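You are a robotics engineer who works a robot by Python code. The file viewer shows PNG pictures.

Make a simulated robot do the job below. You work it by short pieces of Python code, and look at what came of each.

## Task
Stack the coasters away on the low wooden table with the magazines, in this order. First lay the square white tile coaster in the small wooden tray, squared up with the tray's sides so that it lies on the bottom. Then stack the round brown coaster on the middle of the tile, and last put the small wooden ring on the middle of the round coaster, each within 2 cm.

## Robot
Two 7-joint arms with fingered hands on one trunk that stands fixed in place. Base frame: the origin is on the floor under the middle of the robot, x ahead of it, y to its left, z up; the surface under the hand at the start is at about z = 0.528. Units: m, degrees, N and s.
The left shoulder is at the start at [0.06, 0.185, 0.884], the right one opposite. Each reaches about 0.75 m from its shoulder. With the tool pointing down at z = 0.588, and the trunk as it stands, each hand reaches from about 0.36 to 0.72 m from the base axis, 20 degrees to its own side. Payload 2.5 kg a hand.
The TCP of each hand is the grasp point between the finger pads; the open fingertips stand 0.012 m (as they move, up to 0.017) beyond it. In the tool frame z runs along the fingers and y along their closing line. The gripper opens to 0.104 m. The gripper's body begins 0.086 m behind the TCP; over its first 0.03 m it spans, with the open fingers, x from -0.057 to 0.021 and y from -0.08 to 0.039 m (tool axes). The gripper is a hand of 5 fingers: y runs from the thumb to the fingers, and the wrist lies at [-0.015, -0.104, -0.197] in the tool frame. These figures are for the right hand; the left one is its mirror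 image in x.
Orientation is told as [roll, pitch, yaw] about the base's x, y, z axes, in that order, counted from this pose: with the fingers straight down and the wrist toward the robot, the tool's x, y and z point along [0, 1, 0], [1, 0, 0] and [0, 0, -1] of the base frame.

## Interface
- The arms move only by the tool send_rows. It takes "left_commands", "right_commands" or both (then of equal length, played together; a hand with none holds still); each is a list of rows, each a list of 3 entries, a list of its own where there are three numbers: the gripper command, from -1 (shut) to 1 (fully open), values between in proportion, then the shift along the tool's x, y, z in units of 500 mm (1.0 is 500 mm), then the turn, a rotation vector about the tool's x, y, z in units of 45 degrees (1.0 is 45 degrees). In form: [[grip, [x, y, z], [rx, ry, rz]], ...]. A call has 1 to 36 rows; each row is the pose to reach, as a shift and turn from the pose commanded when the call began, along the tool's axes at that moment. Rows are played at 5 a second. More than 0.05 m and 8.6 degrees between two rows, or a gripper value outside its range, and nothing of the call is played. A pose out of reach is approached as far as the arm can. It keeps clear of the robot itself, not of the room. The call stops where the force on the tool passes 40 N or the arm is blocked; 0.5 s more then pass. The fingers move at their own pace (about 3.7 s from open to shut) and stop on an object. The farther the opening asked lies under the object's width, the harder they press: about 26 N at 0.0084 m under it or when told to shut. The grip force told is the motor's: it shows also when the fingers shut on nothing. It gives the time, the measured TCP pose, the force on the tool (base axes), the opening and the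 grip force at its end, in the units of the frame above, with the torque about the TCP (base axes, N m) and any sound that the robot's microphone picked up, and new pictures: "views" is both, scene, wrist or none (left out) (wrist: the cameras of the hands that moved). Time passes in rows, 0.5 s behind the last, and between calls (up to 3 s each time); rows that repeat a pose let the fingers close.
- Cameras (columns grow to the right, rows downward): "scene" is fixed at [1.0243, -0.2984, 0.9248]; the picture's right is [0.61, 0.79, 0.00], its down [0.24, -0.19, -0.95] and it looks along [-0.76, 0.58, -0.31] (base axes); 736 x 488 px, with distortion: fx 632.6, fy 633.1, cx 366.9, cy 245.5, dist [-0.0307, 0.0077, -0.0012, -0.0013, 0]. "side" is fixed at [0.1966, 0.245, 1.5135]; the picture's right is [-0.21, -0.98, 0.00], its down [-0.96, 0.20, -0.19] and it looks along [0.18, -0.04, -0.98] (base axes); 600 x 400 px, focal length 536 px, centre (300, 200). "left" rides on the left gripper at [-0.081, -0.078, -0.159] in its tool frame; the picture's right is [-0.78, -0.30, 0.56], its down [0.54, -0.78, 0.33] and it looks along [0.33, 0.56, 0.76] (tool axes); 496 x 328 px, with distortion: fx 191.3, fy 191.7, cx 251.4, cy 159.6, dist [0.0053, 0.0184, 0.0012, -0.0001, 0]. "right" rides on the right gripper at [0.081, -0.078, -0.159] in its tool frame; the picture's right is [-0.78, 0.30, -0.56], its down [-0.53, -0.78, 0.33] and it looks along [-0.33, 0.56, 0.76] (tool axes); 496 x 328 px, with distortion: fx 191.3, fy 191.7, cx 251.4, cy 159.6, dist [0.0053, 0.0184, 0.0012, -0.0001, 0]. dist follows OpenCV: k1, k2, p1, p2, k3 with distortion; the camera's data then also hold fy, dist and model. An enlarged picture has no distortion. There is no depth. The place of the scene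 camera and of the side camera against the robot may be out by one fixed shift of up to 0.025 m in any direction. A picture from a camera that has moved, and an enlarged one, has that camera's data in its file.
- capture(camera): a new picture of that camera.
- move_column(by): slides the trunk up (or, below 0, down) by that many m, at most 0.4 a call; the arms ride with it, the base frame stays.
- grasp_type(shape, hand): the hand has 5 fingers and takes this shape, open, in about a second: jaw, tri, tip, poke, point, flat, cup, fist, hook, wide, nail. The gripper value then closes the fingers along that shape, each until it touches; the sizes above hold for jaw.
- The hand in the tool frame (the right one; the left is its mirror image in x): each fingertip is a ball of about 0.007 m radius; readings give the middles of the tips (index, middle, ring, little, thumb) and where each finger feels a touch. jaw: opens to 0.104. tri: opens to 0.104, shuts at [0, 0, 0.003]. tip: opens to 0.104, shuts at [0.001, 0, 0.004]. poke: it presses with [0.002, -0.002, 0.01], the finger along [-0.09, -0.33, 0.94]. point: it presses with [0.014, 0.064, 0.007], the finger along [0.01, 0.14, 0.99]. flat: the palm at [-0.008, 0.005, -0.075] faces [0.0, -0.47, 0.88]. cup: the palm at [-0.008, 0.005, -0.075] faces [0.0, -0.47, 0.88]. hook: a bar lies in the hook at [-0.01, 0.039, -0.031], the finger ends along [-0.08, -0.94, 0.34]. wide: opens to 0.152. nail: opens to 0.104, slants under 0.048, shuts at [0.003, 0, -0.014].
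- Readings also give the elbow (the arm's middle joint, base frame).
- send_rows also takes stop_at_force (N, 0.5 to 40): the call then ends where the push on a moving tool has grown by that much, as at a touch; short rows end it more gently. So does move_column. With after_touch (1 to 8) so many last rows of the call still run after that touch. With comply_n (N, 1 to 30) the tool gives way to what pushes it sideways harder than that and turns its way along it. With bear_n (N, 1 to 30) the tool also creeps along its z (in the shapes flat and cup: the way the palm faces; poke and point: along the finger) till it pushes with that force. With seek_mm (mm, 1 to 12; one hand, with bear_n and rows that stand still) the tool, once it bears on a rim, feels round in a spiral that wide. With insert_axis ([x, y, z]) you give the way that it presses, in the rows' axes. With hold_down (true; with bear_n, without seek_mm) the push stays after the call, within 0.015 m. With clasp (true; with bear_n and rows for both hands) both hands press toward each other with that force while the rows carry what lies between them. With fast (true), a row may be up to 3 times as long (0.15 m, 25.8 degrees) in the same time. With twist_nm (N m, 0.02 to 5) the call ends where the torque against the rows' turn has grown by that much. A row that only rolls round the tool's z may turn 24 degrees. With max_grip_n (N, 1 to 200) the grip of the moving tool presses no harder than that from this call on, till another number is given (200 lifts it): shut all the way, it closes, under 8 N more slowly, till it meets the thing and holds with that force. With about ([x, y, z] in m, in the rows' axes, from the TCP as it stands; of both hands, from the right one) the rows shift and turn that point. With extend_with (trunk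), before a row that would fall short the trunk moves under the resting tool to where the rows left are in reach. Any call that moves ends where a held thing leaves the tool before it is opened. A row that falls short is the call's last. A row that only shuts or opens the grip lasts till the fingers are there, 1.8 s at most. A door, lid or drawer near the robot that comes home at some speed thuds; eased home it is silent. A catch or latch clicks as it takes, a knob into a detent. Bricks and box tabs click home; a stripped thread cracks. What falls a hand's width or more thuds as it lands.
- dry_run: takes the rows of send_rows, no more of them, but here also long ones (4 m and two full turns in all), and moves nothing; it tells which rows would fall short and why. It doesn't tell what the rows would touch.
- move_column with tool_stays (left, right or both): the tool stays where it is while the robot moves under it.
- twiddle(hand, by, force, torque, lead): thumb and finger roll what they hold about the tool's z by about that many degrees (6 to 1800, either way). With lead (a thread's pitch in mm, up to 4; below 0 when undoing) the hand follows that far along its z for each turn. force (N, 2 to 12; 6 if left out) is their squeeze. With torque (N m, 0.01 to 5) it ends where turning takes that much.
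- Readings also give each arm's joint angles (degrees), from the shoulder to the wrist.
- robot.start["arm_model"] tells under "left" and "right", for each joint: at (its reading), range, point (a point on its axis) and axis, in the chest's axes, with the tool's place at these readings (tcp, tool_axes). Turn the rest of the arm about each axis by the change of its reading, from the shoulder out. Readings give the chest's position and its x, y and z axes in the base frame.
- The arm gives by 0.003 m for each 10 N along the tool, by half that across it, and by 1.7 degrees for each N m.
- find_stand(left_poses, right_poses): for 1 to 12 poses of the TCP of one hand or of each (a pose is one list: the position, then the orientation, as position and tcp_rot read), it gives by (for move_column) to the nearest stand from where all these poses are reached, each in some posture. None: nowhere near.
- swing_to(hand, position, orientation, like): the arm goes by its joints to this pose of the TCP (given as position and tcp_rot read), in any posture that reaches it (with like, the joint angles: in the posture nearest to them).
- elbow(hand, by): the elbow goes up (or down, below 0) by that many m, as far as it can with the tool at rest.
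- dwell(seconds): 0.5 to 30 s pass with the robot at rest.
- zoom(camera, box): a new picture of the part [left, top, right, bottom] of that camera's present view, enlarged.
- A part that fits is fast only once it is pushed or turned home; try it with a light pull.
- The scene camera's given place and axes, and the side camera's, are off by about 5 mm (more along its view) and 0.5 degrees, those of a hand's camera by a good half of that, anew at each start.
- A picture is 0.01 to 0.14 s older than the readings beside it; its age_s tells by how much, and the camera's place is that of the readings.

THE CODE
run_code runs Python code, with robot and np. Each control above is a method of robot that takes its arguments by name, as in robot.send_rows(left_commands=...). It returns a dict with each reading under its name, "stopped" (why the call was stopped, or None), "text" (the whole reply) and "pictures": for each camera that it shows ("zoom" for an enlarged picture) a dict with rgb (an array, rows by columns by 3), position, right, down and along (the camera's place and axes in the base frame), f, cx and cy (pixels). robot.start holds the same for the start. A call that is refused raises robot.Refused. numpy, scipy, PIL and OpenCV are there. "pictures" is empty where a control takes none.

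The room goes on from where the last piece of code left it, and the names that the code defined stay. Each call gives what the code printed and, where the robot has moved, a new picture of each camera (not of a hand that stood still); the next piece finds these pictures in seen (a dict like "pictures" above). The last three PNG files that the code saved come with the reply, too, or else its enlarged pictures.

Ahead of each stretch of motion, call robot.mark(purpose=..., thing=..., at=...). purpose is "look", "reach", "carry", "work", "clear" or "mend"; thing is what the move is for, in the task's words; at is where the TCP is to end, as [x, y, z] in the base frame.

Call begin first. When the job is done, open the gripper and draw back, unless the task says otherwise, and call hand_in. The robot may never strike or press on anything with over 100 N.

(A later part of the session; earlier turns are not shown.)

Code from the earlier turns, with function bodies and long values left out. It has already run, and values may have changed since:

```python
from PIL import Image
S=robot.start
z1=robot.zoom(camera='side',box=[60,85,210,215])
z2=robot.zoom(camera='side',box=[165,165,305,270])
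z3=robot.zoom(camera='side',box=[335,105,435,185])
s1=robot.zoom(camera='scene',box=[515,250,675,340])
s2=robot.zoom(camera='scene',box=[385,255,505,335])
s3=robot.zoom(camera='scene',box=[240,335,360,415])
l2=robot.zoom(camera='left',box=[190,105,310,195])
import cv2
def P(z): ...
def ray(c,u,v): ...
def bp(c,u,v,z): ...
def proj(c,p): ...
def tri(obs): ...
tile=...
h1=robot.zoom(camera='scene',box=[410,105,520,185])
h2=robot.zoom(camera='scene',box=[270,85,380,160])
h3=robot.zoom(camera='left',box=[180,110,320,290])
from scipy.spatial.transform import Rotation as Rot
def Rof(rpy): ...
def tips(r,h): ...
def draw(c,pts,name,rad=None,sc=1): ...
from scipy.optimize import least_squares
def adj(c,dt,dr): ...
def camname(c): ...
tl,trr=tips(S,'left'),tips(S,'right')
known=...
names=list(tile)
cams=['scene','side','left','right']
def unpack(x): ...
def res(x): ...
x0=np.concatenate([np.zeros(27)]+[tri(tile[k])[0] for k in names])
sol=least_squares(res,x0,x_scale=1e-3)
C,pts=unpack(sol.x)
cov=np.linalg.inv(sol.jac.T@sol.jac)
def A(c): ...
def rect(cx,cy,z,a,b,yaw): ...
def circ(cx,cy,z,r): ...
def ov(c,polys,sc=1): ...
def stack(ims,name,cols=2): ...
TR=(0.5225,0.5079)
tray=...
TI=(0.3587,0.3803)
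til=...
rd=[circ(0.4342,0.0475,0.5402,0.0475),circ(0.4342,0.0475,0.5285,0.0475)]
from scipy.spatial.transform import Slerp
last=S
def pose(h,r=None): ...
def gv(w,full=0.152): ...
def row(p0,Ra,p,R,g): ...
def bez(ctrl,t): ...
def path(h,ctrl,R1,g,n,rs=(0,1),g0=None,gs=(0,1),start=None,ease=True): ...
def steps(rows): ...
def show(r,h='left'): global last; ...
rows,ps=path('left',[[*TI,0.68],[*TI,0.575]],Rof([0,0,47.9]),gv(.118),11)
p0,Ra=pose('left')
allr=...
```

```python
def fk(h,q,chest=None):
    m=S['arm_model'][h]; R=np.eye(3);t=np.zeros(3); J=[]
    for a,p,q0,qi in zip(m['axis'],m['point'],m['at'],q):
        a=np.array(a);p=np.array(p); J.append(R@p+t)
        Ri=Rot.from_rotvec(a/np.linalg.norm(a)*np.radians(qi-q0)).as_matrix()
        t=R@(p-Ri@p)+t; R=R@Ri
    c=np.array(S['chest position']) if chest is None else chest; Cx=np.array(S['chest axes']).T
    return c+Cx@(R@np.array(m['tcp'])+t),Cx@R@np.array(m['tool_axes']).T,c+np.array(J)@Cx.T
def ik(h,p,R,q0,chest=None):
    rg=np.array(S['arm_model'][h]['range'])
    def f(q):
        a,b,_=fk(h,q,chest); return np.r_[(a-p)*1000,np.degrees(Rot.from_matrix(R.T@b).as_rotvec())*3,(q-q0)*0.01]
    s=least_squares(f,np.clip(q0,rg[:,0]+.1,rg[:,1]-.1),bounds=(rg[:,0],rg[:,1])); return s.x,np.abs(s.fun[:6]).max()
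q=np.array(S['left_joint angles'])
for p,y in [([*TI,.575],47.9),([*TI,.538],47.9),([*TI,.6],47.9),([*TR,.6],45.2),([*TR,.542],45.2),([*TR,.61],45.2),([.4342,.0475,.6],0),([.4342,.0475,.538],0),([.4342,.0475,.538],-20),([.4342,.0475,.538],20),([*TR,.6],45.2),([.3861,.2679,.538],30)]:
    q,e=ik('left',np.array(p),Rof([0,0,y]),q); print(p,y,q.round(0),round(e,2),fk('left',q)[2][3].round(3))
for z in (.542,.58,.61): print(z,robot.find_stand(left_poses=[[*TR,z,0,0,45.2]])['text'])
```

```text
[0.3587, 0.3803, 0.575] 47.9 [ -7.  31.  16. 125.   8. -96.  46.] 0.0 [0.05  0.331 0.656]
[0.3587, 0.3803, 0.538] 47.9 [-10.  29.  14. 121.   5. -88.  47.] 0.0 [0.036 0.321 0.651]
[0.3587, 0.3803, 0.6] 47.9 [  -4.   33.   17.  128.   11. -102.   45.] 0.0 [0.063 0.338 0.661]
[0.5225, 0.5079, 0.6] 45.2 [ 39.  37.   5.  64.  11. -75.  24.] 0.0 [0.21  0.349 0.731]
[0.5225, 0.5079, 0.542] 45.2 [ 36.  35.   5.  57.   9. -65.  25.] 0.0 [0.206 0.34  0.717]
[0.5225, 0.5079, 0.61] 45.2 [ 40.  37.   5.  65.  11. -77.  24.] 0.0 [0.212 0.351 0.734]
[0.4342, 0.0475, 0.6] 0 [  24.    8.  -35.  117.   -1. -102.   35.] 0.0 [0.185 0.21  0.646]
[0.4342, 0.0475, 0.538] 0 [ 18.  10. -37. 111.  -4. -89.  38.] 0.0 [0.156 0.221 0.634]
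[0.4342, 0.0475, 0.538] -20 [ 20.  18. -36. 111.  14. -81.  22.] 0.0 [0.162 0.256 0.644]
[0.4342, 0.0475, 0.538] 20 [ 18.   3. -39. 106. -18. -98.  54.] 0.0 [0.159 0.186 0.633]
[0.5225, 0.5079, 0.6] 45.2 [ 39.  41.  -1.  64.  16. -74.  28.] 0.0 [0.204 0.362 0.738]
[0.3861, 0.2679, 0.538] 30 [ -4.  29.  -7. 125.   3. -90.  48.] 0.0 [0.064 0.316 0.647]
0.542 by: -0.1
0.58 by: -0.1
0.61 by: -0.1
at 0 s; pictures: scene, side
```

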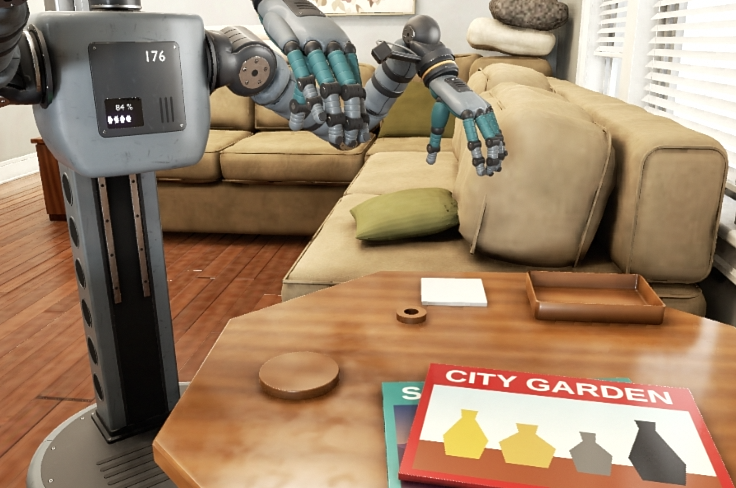

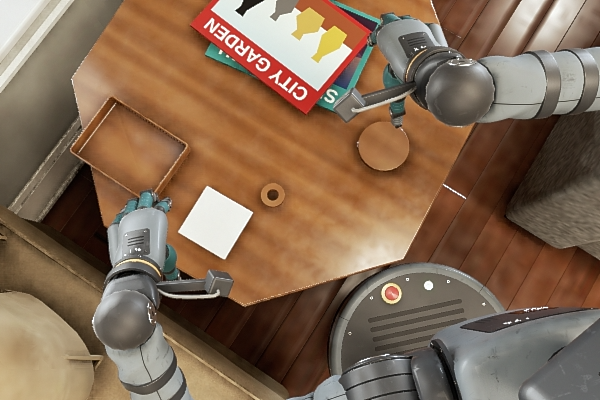

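```python
robot.mark(purpose='reach',thing='square white tile coaster',at=[TI[0],TI[1],0.538])
r=robot.grasp_type(shape='wide',hand='left'); show(r)
rows,ps=path('left',[[*TI,0.67],[*TI,0.56]],Rof([0,0,47.9]),gv(.116),11,g0=1,gs=(0,.7))
print(steps(rows))
r=robot.send_rows(left_commands=rows); show(r)
```

```text
time: 0.9
left_position: [0.3129, 0.4256, 0.7251]
left_tcp_rot: [-0.1, 0.1, 0.0]
left_wrist_force: [0.7, -0.8, -0.2]
left_ft_torque: [0.0, -0.06, 0.02]
left_opening: 0.1495
left_grip_force: 0.0
left_shape: wide
left_fingertips: [[-0.0059, 0.0822, -0.0127], [0.0108, 0.0827, -0.0125], [0.028, 0.0784, -0.013], [0.0457, 0.0751, -0.0345], [0.0004, -0.0825, -0.0141]]
left_joint angles: [-21.6, 55.7, 60.8, 120.3, 74.0, -96.4, -0.6]
left_elbow: [0.018, 0.4195, 0.7488]
trunk travel left (down, up): [-0.439, 0.411]
chest position: [0.002, 0.0023, 0.8845]
chest axes: [[1.0, 0.0, -0.0028], [0.0, 1.0, -0.0023], [0.0028, 0.0023, 1.0]]
tips world
 [[0.3951 0.4197 0.7377]
 [0.3956 0.4364 0.7374]
 [0.3913 0.4536 0.7379]
 [0.3881 0.4714 0.7594]
 [0.2304 0.426  0.7393]]
(np.float64(0.026045445182344813), np.float64(6.81689629383014))
time: 4.0
left_position: [0.3583, 0.3807, 0.5606]
left_tcp_rot: [0.2, 0.2, 47.7]
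left_wrist_force: [0.0, -0.8, -0.9]
left_ft_torque: [-0.01, -0.03, 0.03]
left_opening: 0.116
left_grip_force: 0.1
left_shape: wide
left_fingertips: [[-0.0062, 0.0648, -0.0001], [0.0102, 0.0653, 0.0015], [0.028, 0.0658, -0.003], [0.0425, 0.0626, -0.0234], [-0.0002, -0.0652, -0.0021]]
left_joint angles: [-13.2, 45.9, 8.7, 124.4, 15.4, -90.3, 61.9]
left_elbow: [0.0366, 0.3792, 0.7023]
left joints allow a turn about the tool's z of: [230.0, -30.0]
trunk travel left (down, up): [-0.439, 0.411]
chest position: [0.0022, 0.0019, 0.8845]
chest axes: [[1.0, 0.0, -0.003], [0.0, 1.0, -0.002], [0.003, 0.002, 1.0]]
tips world
 [[0.4065 0.4245 0.5605]
 [0.3947 0.4359 0.5589]
 [0.3819 0.4482 0.5635]
 [0.3691 0.4556 0.5839]
 [0.3146 0.3323 0.5629]]
at 4 s; pictures: scene, left, side
```

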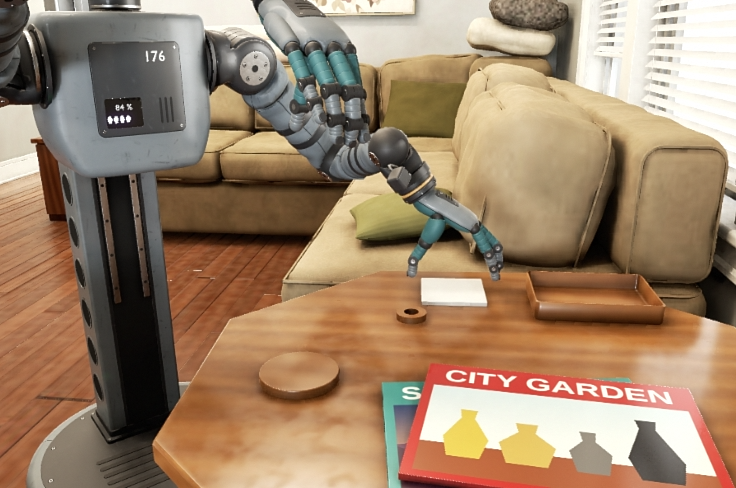

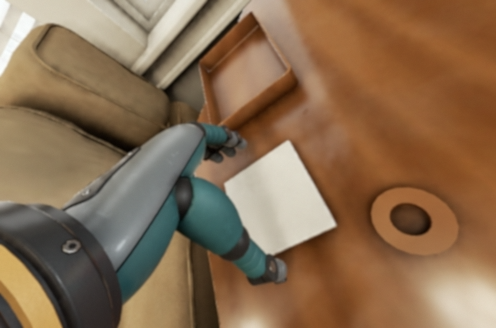

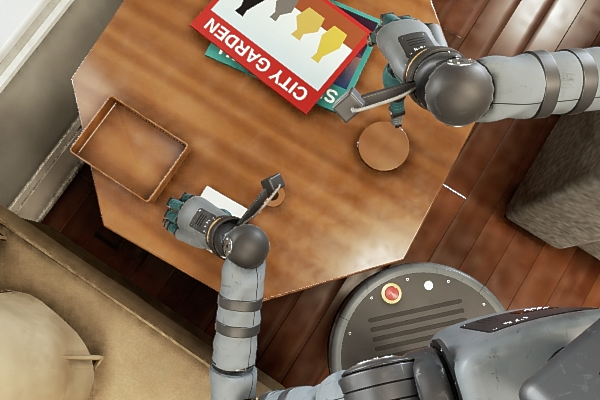

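```python
Rl0=Rof(S['left_tcp_rot'])
def AL(c,r=None):
    R=pose('left',r)[1]@Rl0.T
    return adj(c,R@C['left'][0],R@C['left'][1])
a1=robot.zoom(camera='scene',box=[395,240,515,320]); a2=robot.zoom(camera='left',box=[190,110,380,300]); a3=robot.zoom(camera='side',box=[60,85,210,215]); a4=robot.zoom(camera='left',box=[180,5,320,135])
hover=last
def balls(c,ps,rad=.007):
    t=np.linspace(0,2*np.pi,30,endpoint=False)[:,None]
    return [p+rad*(np.cos(t)*c['right']+np.sin(t)*c['down']) for p in ps]
til=[rect(*TI,0.5356,.100,.100,47.9),rect(*TI,0.5295,.1,.1,47.9)]
c1=A(P(a1));c2=AL(P(a2))
stack([ov(c1,til+balls(c1,tips(last,'left'))),ov(c2,til+balls(c2,tips(last,'left')),1.48),ov(A(P(a3)),tray[:2],1.2),ov(AL(P(a4)),tray[:2],1.48)],'a.png')
Image.fromarray(cv2.resize(P(a1)['rgb'],None,fx=1.6,fy=1.6,interpolation=cv2.INTER_CUBIC)).save('b.png')
```

```text
at 4 s; pictures: a.png, b.png
```

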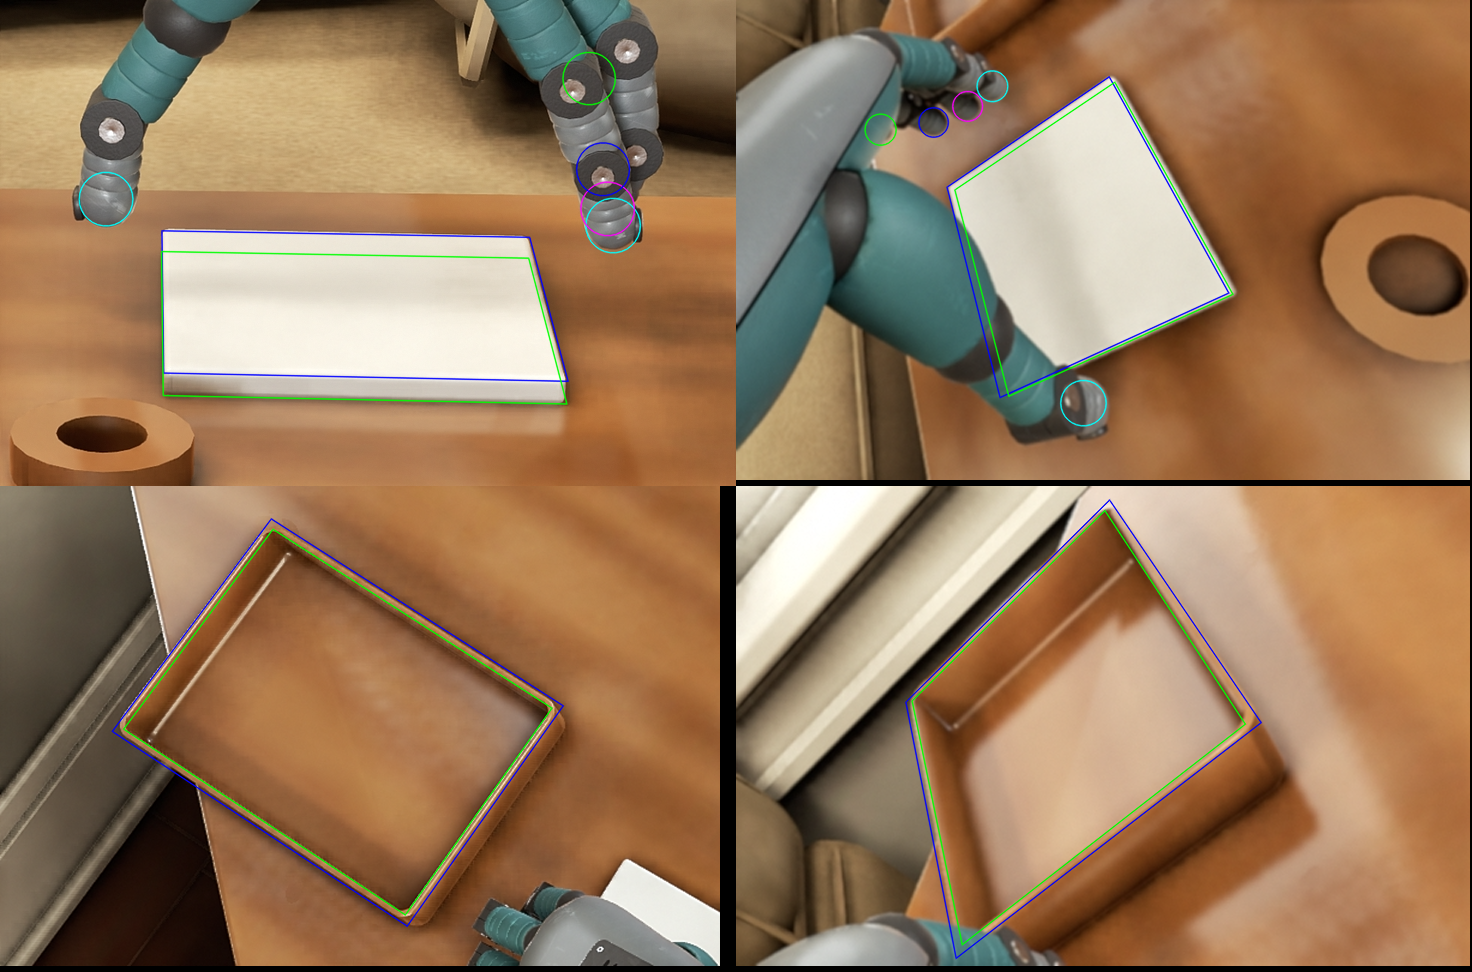

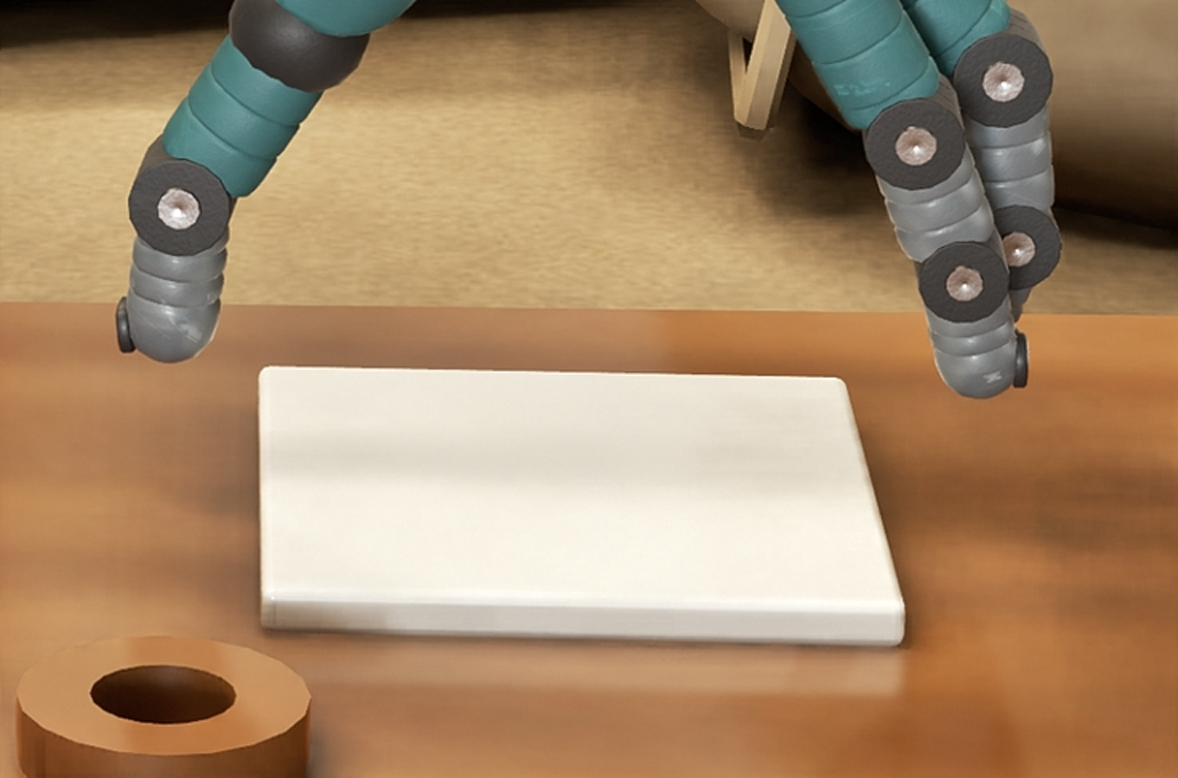

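```python
def tilt(R,rx,ry): return R@Rot.from_rotvec(np.radians([rx,ry,0])).as_matrix()
Rg=tilt(Rof([0,0,47.9]),-0.5,3.0)
pg=np.array([*TI,0.5405])-0.0015*Rof([0,0,47.9])[:,0]
st=(np.array([*TI,0.56]),Rof([0,0,47.9]))
rows,ps=path('left',[pg],Rg,gv(.107),5,g0=gv(.116),start=st,ease=False)
for k in range(1,7): rows.append(row(*st,pg-[0,0,0.001*k],Rg,gv(.107)))
r=robot.send_rows(left_commands=rows,stop_at_force=2.5); show(r)
a1=robot.zoom(camera='scene',box=[395,245,515,325])
```

```text
time: 6.5
left_position: [0.3598, 0.3797, 0.5395]
left_tcp_rot: [3.1, -0.7, 48.0]
left_wrist_force: [0.3, 0.1, -0.1]
left_ft_torque: [0.03, 0.01, 0.0]
left_opening: 0.0923
left_grip_force: 1.8
left_shape: wide
left_fingertips: [[-0.0061, 0.0531, 0.0031], [0.0104, 0.0545, 0.0042], [0.0281, 0.0519, -0.0003], [0.0418, 0.048, -0.0141], [-0.0002, -0.0586, 0.0019]]
left_touch: [[-0.0061, 0.0475, 0.0031], [0.0081, 0.0553, 0.0102], [0.0277, 0.0479, 0.0043], -, [0.0008, -0.0517, 0.0021]]
left_joint angles: [-11.3, 45.4, 2.4, 121.3, 10.3, -89.5, 63.8]
left_elbow: [0.0435, 0.3795, 0.6961]
left joints allow a turn about the tool's z of: [230.0, -190.0]
trunk travel left (down, up): [-0.439, 0.411]
chest position: [0.0023, 0.0019, 0.8846]
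chest axes: [[1.0, 0.0, -0.003], [0.0, 1.0, -0.0019], [0.003, 0.0019, 1.0]]
stopped in row 10 (left hand): the force on the tool changed by as much as was asked; the commanded pose now lies on the row's line, as far along as the tool got
tips world
 [[0.3998 0.4152 0.5367]
 [0.3884 0.4273 0.5365]
 [0.3737 0.437  0.542 ]
 [0.3613 0.4426 0.5564]
 [0.3207 0.3361 0.5369]]
at 7 s; pictures: scene, left, side, 035_zoom.png
```

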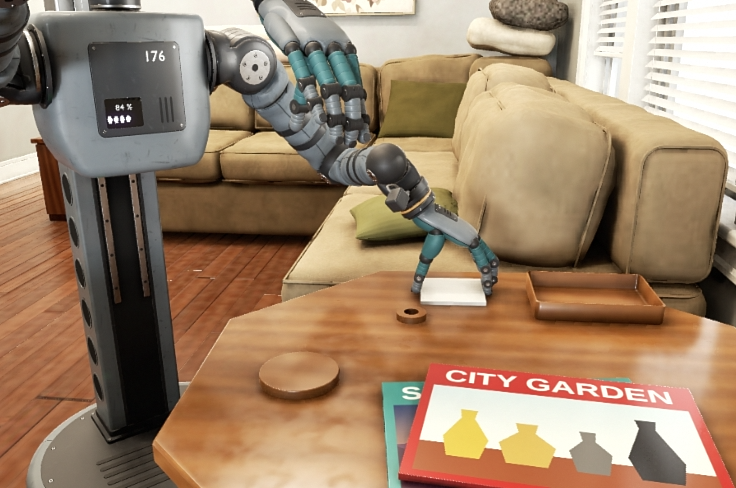

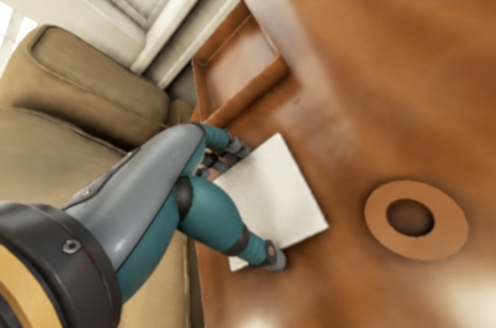

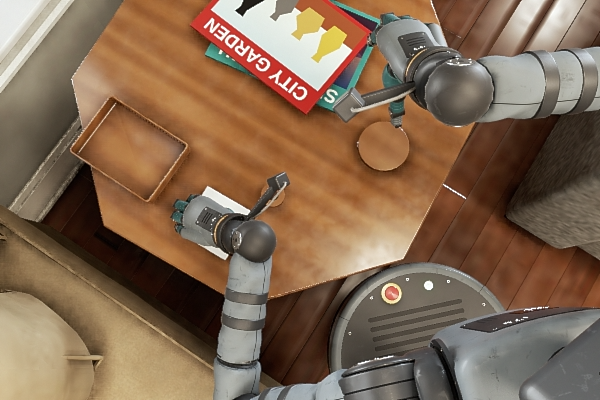

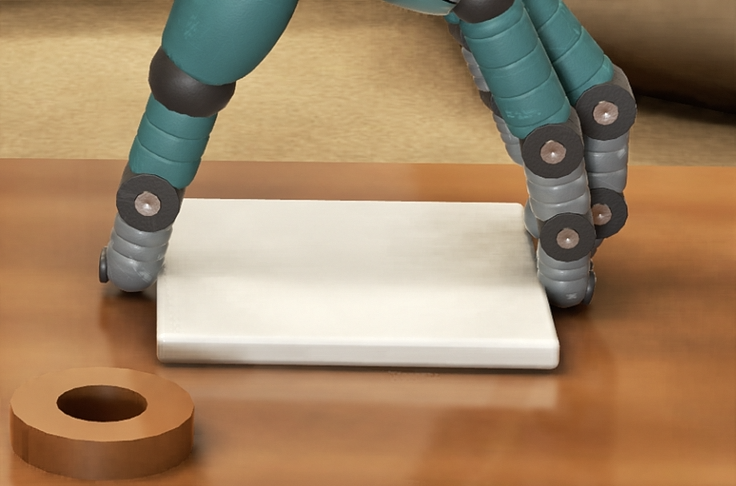

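```python
print(gv(.107), r['left_touch'])
a2=robot.zoom(camera='left',box=[190,110,380,300])
a3=robot.zoom(camera='scene',box=[400,275,460,315]); a4=robot.zoom(camera='scene',box=[455,275,515,315])
c1=A(P(a1));c2=AL(P(a2))
stack([ov(c1,til+balls(c1,tips(last,'left'))),ov(c2,til+balls(c2,tips(last,'left')),1.48),P(a3)['rgb'],P(a4)['rgb']],'a.png')
```

```text
0.4078947368421053 [[-0.0061, 0.0475, 0.0031], [0.0081, 0.0553, 0.0102], [0.0277, 0.0479, 0.0043], None, [0.0008, -0.0517, 0.0021]]
at 7 s; pictures: a.png
```

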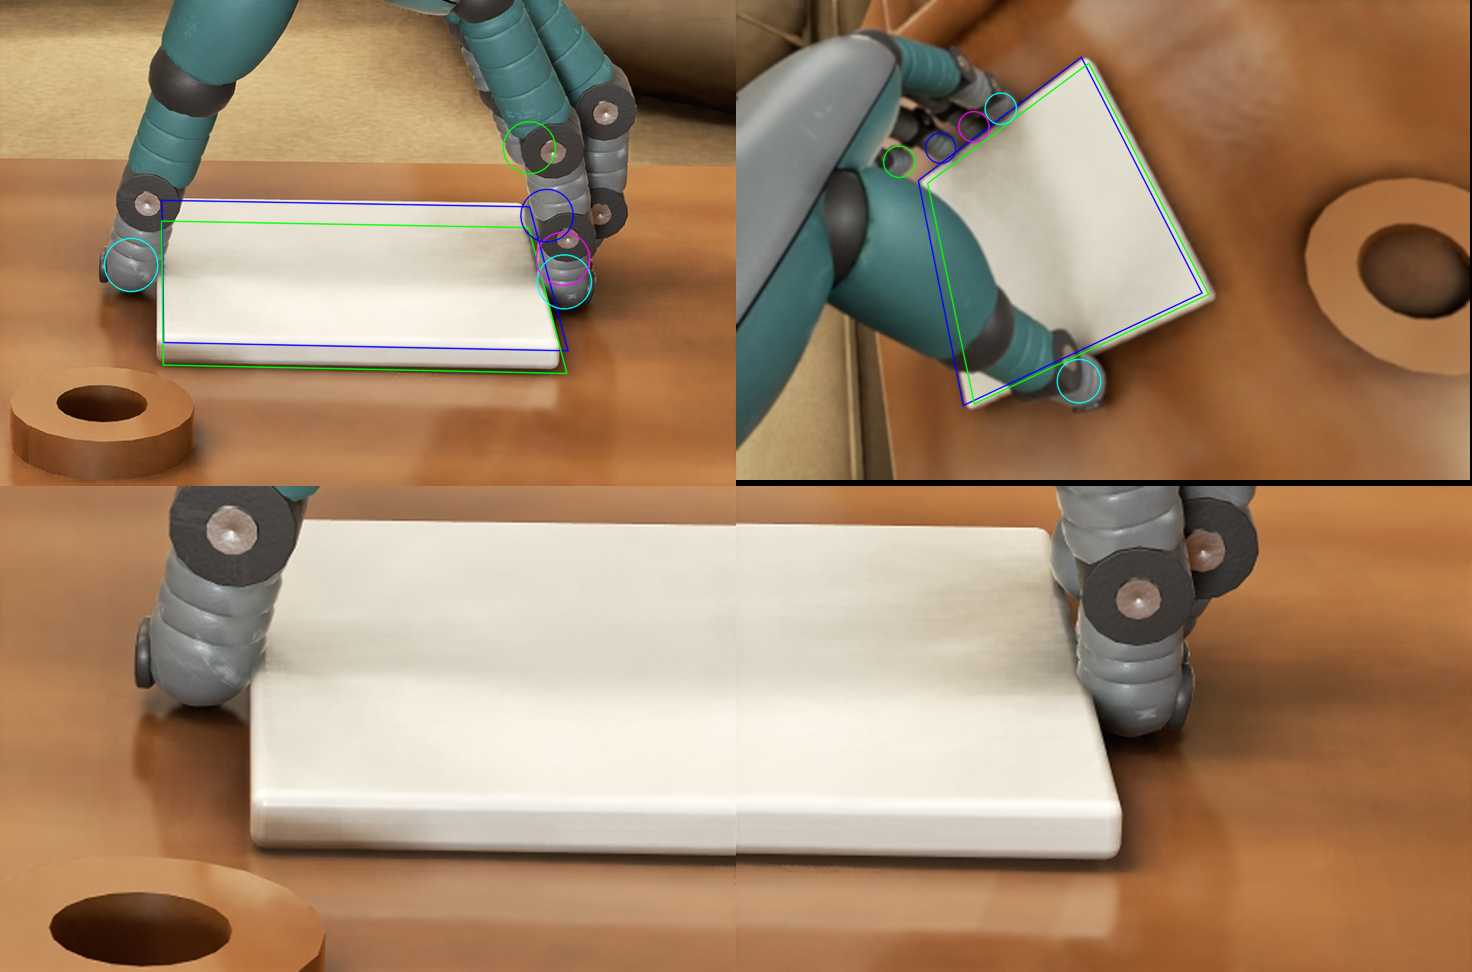

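```python
Z=[0,0,0]
gT=gv(.088)
r=robot.send_rows(left_commands=[[gT,Z,Z]]*3,max_grip_n=10,bear_n=2); show(r)
a1=robot.zoom(camera='scene',box=[395,245,515,325])
```

```text
time: 7.9
left_position: [0.3602, 0.3793, 0.5386]
left_tcp_rot: [3.0, -0.4, 48.1]
left_wrist_force: [0.0, 1.4, 1.8]
left_mean force: [0.09, 0.78, 3.22]
left_ft_torque: [-0.08, 0.13, 0.03]
left_opening: 0.0934
left_grip_force: 10.0
left_shape: wide
left_fingertips: [[-0.0061, 0.0531, 0.0031], [0.0111, 0.0543, 0.0041], [0.0268, 0.0518, -0.0002], [0.0419, 0.0467, -0.0135], [0.0002, -0.0566, 0.0023]]
left_touch: [[-0.0063, 0.049, 0.003], [0.011, 0.049, 0.0043], [0.0276, 0.0488, 0.004], -, [0.0, -0.051, 0.0034]]
left_joint angles: [-11.1, 45.3, 2.5, 121.3, 10.6, -89.8, 63.7]
left_elbow: [0.0435, 0.3795, 0.6961]
left joints allow a turn about the tool's z of: [230.0, -190.0]
trunk travel left (down, up): [-0.439, 0.411]
chest position: [0.0029, 0.0015, 0.8836]
chest axes: [[1.0, 0.0, -0.0028], [0.0, 1.0, -0.0017], [0.0028, 0.0017, 1.0]]
tips world
 [[0.4001 0.4149 0.5356]
 [0.3881 0.4273 0.5355]
 [0.3749 0.4357 0.5406]
 [0.3607 0.4414 0.5546]
 [0.3222 0.3374 0.5359]]
at 8 s; pictures: scene, side, 041_zoom.png
```

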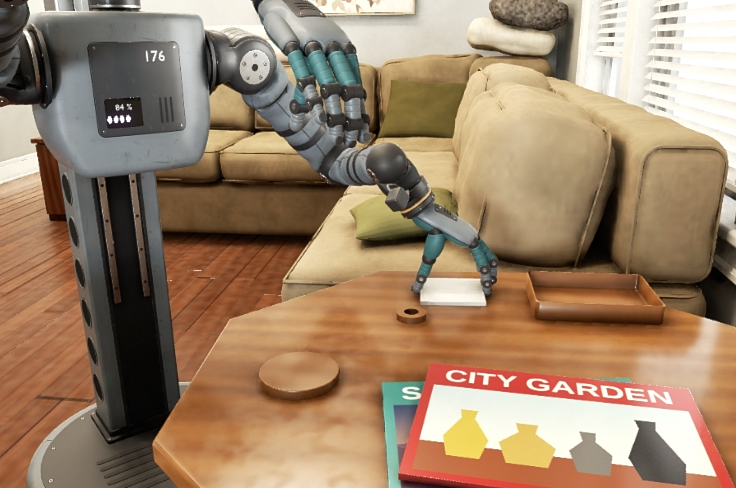

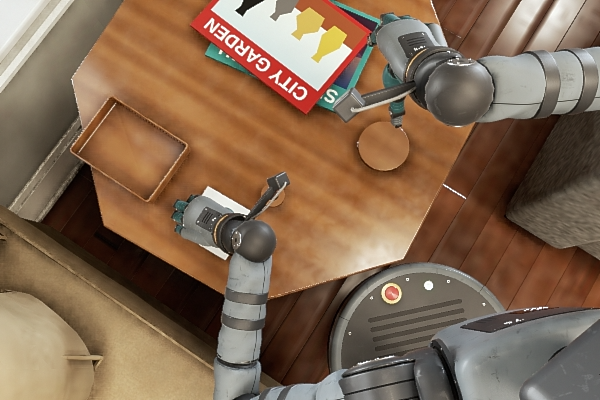

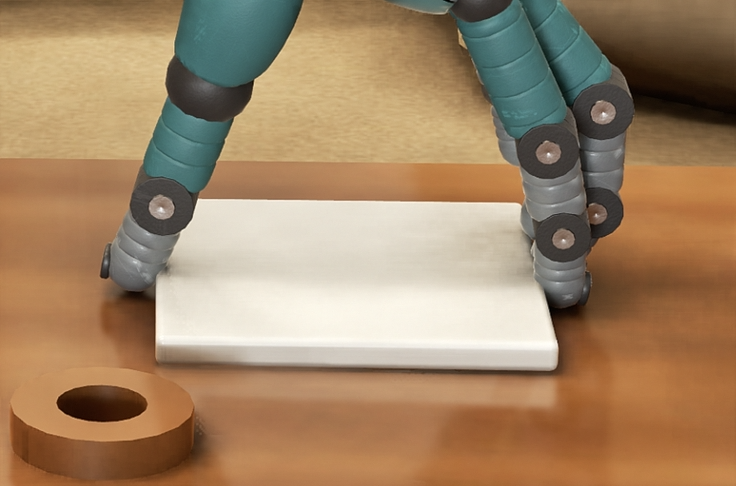

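```python
grip_r=last
robot.mark(purpose='carry',thing='square white tile coaster',at=[TR[0],TR[1],0.543])
p0,Ra=pose('left')
rows=[row(p0,Ra,p0+[0,0,dz],Ra,gT) for dz in (0.003,0.008,0.014)]
r=robot.send_rows(left_commands=rows); show(r)
a1=robot.zoom(camera='scene',box=[395,240,515,320]); a2=robot.zoom(camera='left',box=[190,110,380,300])
```

```text
time: 9.2
left_position: [0.3604, 0.38, 0.5516]
left_tcp_rot: [3.0, -0.7, 48.0]
left_wrist_force: [-0.1, 0.3, -0.4]
left_ft_torque: [-0.01, 0.0, 0.02]
left_opening: 0.0903
left_grip_force: 0.1
left_shape: wide
left_fingertips: [[-0.0055, 0.0477, 0.0057], [0.0118, 0.0515, 0.0036], [0.0274, 0.051, 0.0003], [0.0433, 0.0518, -0.0159], [0.0001, -0.0472, 0.0039]]
left_joint angles: [-10.6, 46.1, 3.7, 123.1, 11.8, -91.9, 63.2]
left_elbow: [0.045, 0.3798, 0.7013]
left joints allow a turn about the tool's z of: [230.0, -30.0]
trunk travel left (down, up): [-0.439, 0.411]
chest position: [0.0031, 0.0017, 0.8836]
chest axes: [[1.0, 0.0, -0.003], [0.0, 1.0, -0.0019], [0.003, 0.0019, 1.0]]
stopped in row 3 (left hand): the held thing left the tool; the commanded pose is now the measured one
tips world
 [[0.3962 0.412  0.5462]
 [0.386  0.4263 0.5493]
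 [0.3742 0.4362 0.5534]
 [0.3634 0.4467 0.5704]
 [0.3286 0.3452 0.5471]]
at 9 s; pictures: scene, left, side, 044_zoom.png, 045_zoom.png
```

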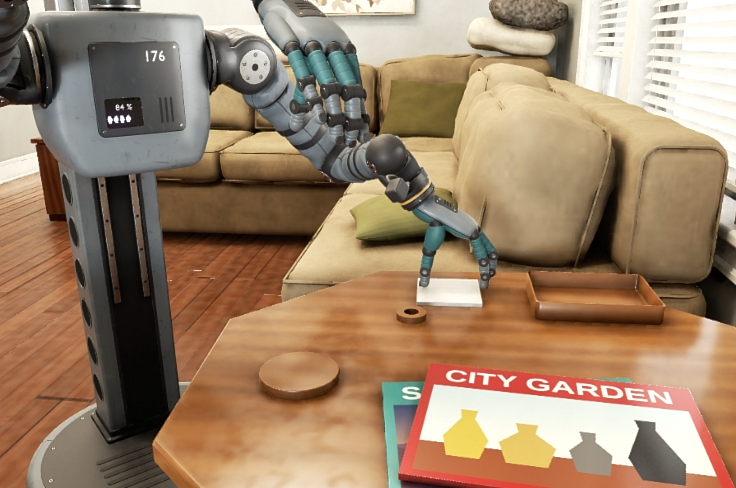

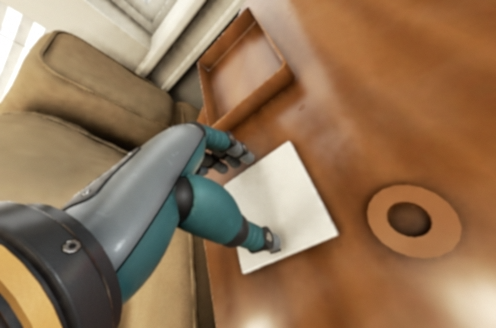

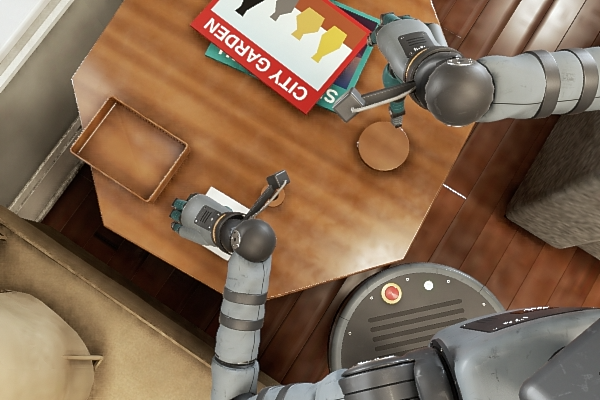

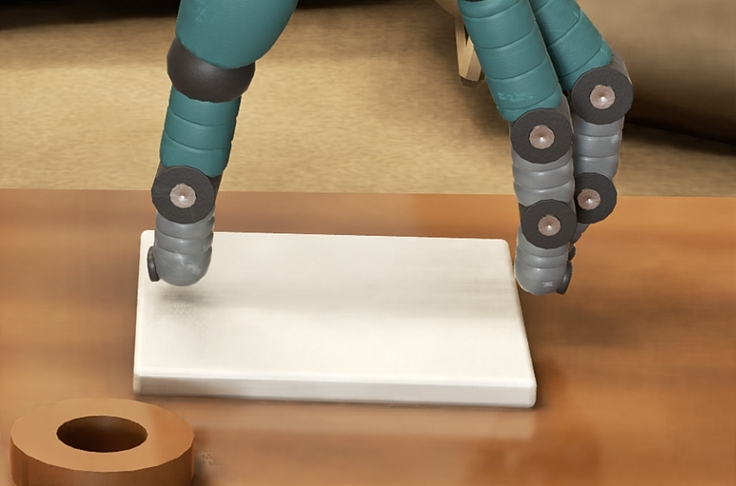

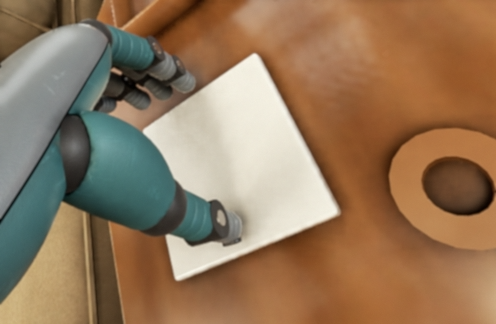

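```python
import glob
print(sorted(glob.glob('*zoom*')))
ims=[np.array(Image.open(f).convert('RGB')) for f in ('035_zoom.png','041_zoom.png')]
cr=[cv2.resize(i[170:330,70:230],None,fx=4,fy=4,interpolation=cv2.INTER_CUBIC) for i in ims]+[cv2.resize(i[190:350,480:640],None,fx=4,fy=4,interpolation=cv2.INTER_CUBIC) for i in ims]
stack(cr,'b.png')
c1=A(P(a1));c2=AL(P(a2))
for nm,(u,v) in dict(A=(538,385),B=(133,374),C=(141,230),D=(508,239)).items(): print(nm,bp(c1,u,v,0.5356))
for nm,(u,v) in dict(A=(255,52),B=(338,213),C=(175,280),D=(142,130)).items(): print(nm,bp(c2,u,v,0.5356))
```

```text
[]
Traceback (most recent call last):
  File "code16", line 4, in <module>
    ims=[np.array(Image.open(f).convert('RGB')) for f in ('035_zoom.png','041_zoom.png')]
                  ~~~~~~~~~~^^^
FileNotFoundError: [Errno 2] No such file or directory: '035_zoom.png'
at 9 s; pictures: none, as the robot has not moved
```

```python
c1=A(P(a1));c2=AL(P(a2))
for nm,(u,v) in dict(A=(538,385),B=(133,374),C=(141,230),D=(508,239)).items(): print(nm,bp(c1,u,v,0.5356))
for nm,(u,v) in dict(A=(255,52),B=(338,213),C=(175,280),D=(142,130)).items(): print(nm,bp(c2,u,v,0.5356))
im=P(s2)['rgb']
stack([cv2.resize(im[255:335,200:300],None,fx=7,fy=7,interpolation=cv2.INTER_CUBIC),cv2.resize(im[255:335,560:660],None,fx=7,fy=7,interpolation=cv2.INTER_CUBIC)],'a.png')
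print(im[275:325,490:510].mean(axis=1).round(0))
```

```text
A [0.4266 0.3762 0.5356]
B [0.3583 0.3031 0.5356]
C [0.2844 0.3724 0.5356]
D [0.3527 0.4451 0.5356]
A [0.4272 0.3751 0.5356]
B [0.3591 0.3026 0.5356]
C [0.2862 0.3712 0.5356]
D [0.3539 0.4438 0.5356]
[[254. 249. 236.]
 [254. 249. 236.]
 [254. 249. 236.]
 [254. 249. 236.]
 [254. 249. 237.]
 [255. 251. 240.]
 [255. 252. 241.]
 [255. 252. 243.]
 [255. 253. 244.]
 [253. 250. 241.]
 [248. 245. 237.]
 [245. 242. 234.]
 [242. 239. 231.]
 [241. 237. 230.]
 [234. 228. 220.]
 [219. 212. 204.]
 [214. 207. 197.]
 [211. 203. 193.]
 [207. 199. 189.]
 [206. 197. 187.]
 [205. 197. 186.]
 [205. 196. 186.]
 [206. 197. 186.]
 [206. 197. 187.]
 [206. 197. 187.]
 [204. 196. 185.]
 [205. 197. 186.]
 [205. 197. 186.]
 [205. 196. 186.]
 [204. 196. 185.]
 [200. 191. 180.]
 [190. 179. 167.]
 [167. 154. 141.]
 [150. 133. 119.]
 [137. 114.  97.]
 [126.  99.  78.]
 [131. 100.  76.]
 [139. 104.  79.]
 [143. 106.  80.]
 [151. 112.  83.]
 [163. 122.  91.]
 [172. 129.  95.]
 [179. 135. 100.]
 [184. 140. 103.]
 [185. 141. 103.]
 [187. 143. 104.]
 [189. 145. 105.]
 [193. 148. 108.]
 [195. 150. 110.]
 [198. 153. 111.]]
at 9 s; pictures: a.png
```

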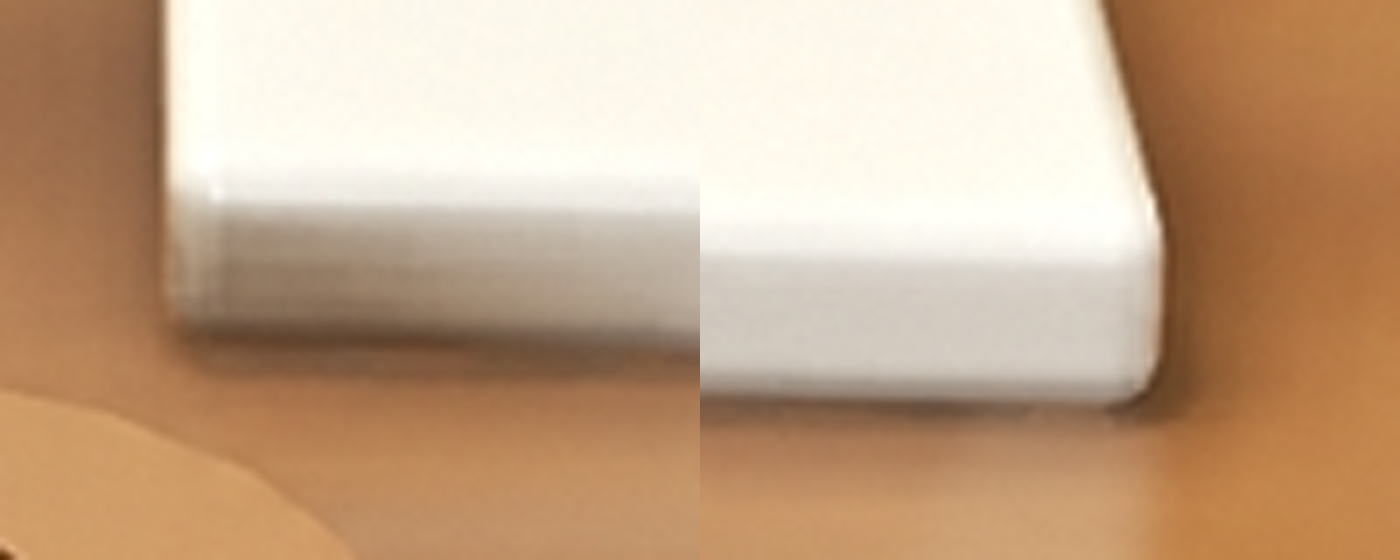

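```python
TI=(0.3560,0.3737); yT=46.8
robot.mark(purpose='mend',thing='square white tile coaster',at=[TI[0],TI[1],0.538])
Rg=tilt(Rof([0,0,yT]),-0.7,3.0)
pg=np.array([*TI,0.5405])-0.0015*Rof([0,0,yT])[:,0]
rows,ps=path('left',[pg+[0,0,0.016]],Rg,gv(.104),2,ease=False)
r=robot.send_rows(left_commands=rows); last=r
r=robot.grasp_type(shape='tri',hand='left'); show(r)
a1=robot.zoom(camera='scene',box=[395,240,515,320]); a2=robot.zoom(camera='left',box=[190,110,380,300])
til=[rect(*TI,0.5356,.100,.100,yT)]
c1=A(P(a1));c2=AL(P(a2))
stack([ov(c1,til+balls(c1,tips(last,'left'))),ov(c2,til+balls(c2,tips(last,'left')),1.48)],'a.png')
u=Rof([0,0,yT])[:,1]
print((tips(last,'left')-[*TI,0])@u)
```

```text
time: 11.0
left_position: [0.3564, 0.3725, 0.5578]
left_tcp_rot: [3.0, -0.5, 47.0]
left_wrist_force: [1.0, 0.3, 0.5]
left_ft_torque: [0.03, 0.01, -0.01]
left_opening: 0.1019
left_grip_force: 0.1
left_shape: tri
left_fingertips: [[-0.0089, 0.0584, 0.0029], [0.0093, 0.0584, 0.0029], [0.0244, -0.0076, -0.0499], [0.036, -0.009, -0.0548], [0.0, -0.0604, 0.0029]]
left_joint angles: [-11.0, 46.2, 3.8, 125.2, 12.2, -93.0, 63.0]
left_elbow: [0.044, 0.3828, 0.6999]
trunk travel left (down, up): [-0.439, 0.411]
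chest position: [0.003, 0.0017, 0.8836]
chest axes: [[1.0, 0.0, -0.003], [0.0, 1.0, -0.0019], [0.003, 0.0019, 1.0]]
tips world
 [[0.4026 0.4093 0.5549]
 [0.3893 0.4217 0.5559]
 [0.335  0.3815 0.6088]
 [0.3257 0.3881 0.6143]
 [0.3151 0.3284 0.5544]]
[ 0.0579  0.0578 -0.0087 -0.0102 -0.061 ]
at 11 s; pictures: scene, left, side, a.png
```

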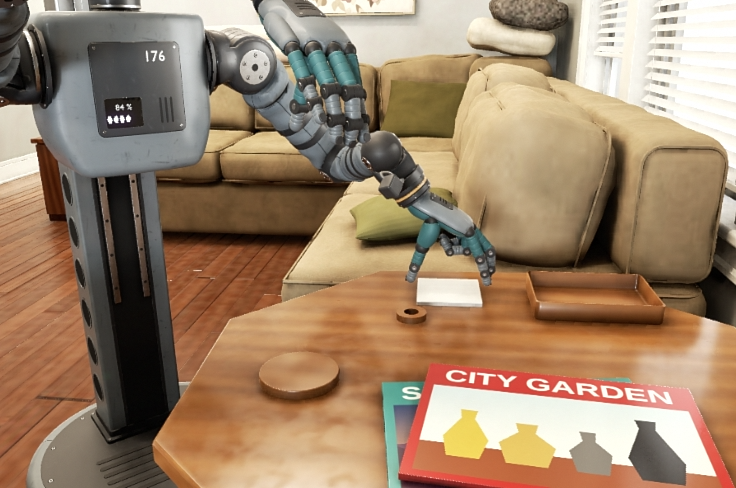

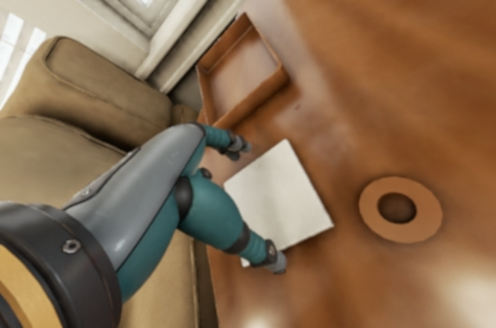

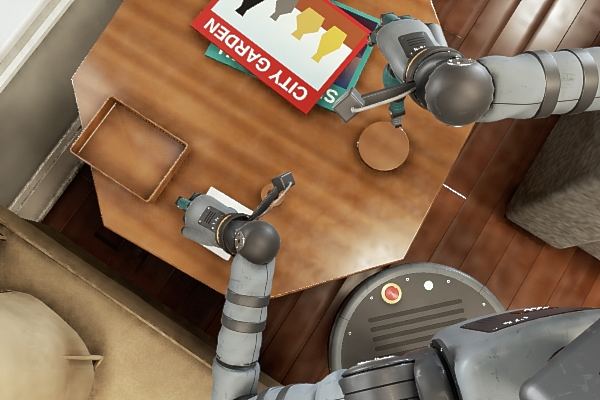

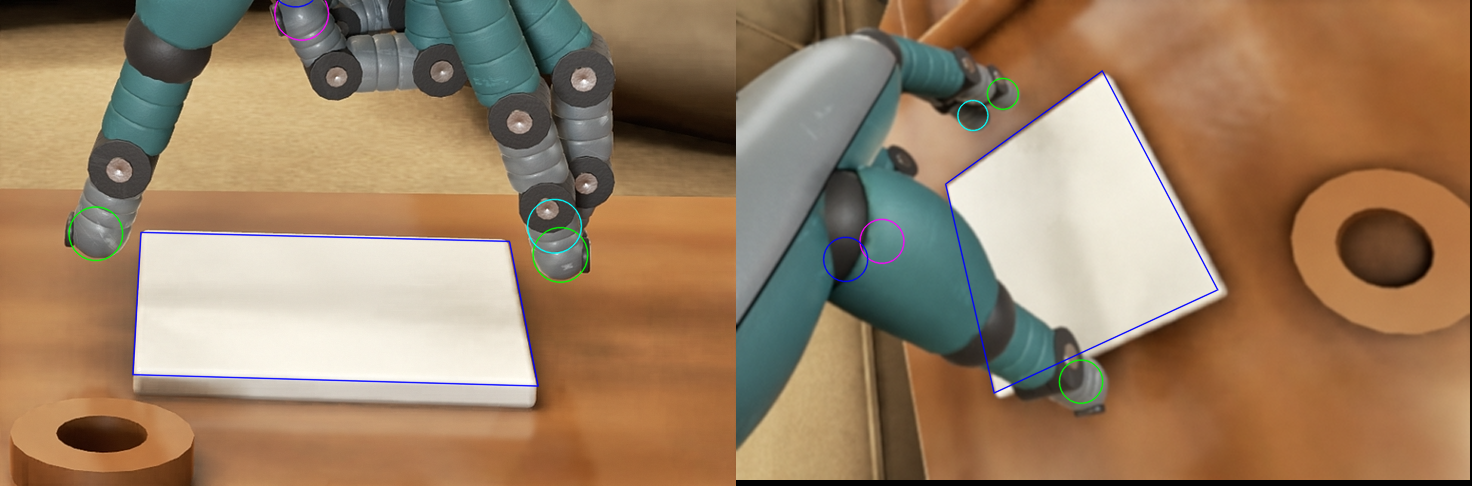

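```python
robot.mark(purpose='reach',thing='square white tile coaster',at=[TI[0],TI[1],0.539])
Rg=tilt(Rof([0,0,yT]),-0.1,0)
pg=np.array([*TI,0.5400])+0.0007*u-0.0004*Rof([0,0,yT])[:,0]
rows,ps=path('left',[pg+[0,0,0.012],pg],Rg,1,4,rs=(0,.7))
r=robot.send_rows(left_commands=rows,stop_at_force=4); show(r)
print((tips(last,'left')-[*TI,0])@u)
b1=robot.zoom(camera='scene',box=[395,245,515,325])
```

```text
time: 12.3
left_position: [0.3556, 0.3731, 0.54]
left_tcp_rot: [0.2, -0.2, 46.5]
left_wrist_force: [0.3, 0.9, 0.1]
left_ft_torque: [-0.02, 0.01, 0.0]
left_opening: 0.1019
left_grip_force: 0.0
left_shape: tri
left_fingertips: [[-0.0089, 0.0584, 0.0029], [0.0093, 0.0584, 0.0029], [0.0253, -0.0069, -0.0551], [0.0375, -0.0087, -0.0617], [0.0, -0.0604, 0.0029]]
left_joint angles: [-15.1, 44.7, 6.1, 123.3, 12.4, -86.2, 63.1]
left_elbow: [0.0278, 0.375, 0.6953]
left joints allow a turn about the tool's z of: [230.0, -40.0]
trunk travel left (down, up): [-0.439, 0.411]
chest position: [0.003, 0.0017, 0.8836]
chest axes: [[1.0, 0.0, -0.003], [0.0, 1.0, -0.0019], [0.003, 0.0019, 1.0]]
tips world
 [[0.4023 0.4093 0.5373]
 [0.3891 0.4219 0.5373]
 [0.3325 0.3852 0.5952]
 [0.3224 0.3923 0.6018]
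 [0.314  0.3293 0.5369]]
[ 0.0577  0.0577 -0.0077 -0.0094 -0.0611]
at 12 s; pictures: scene, left, side, 053_zoom.png
```

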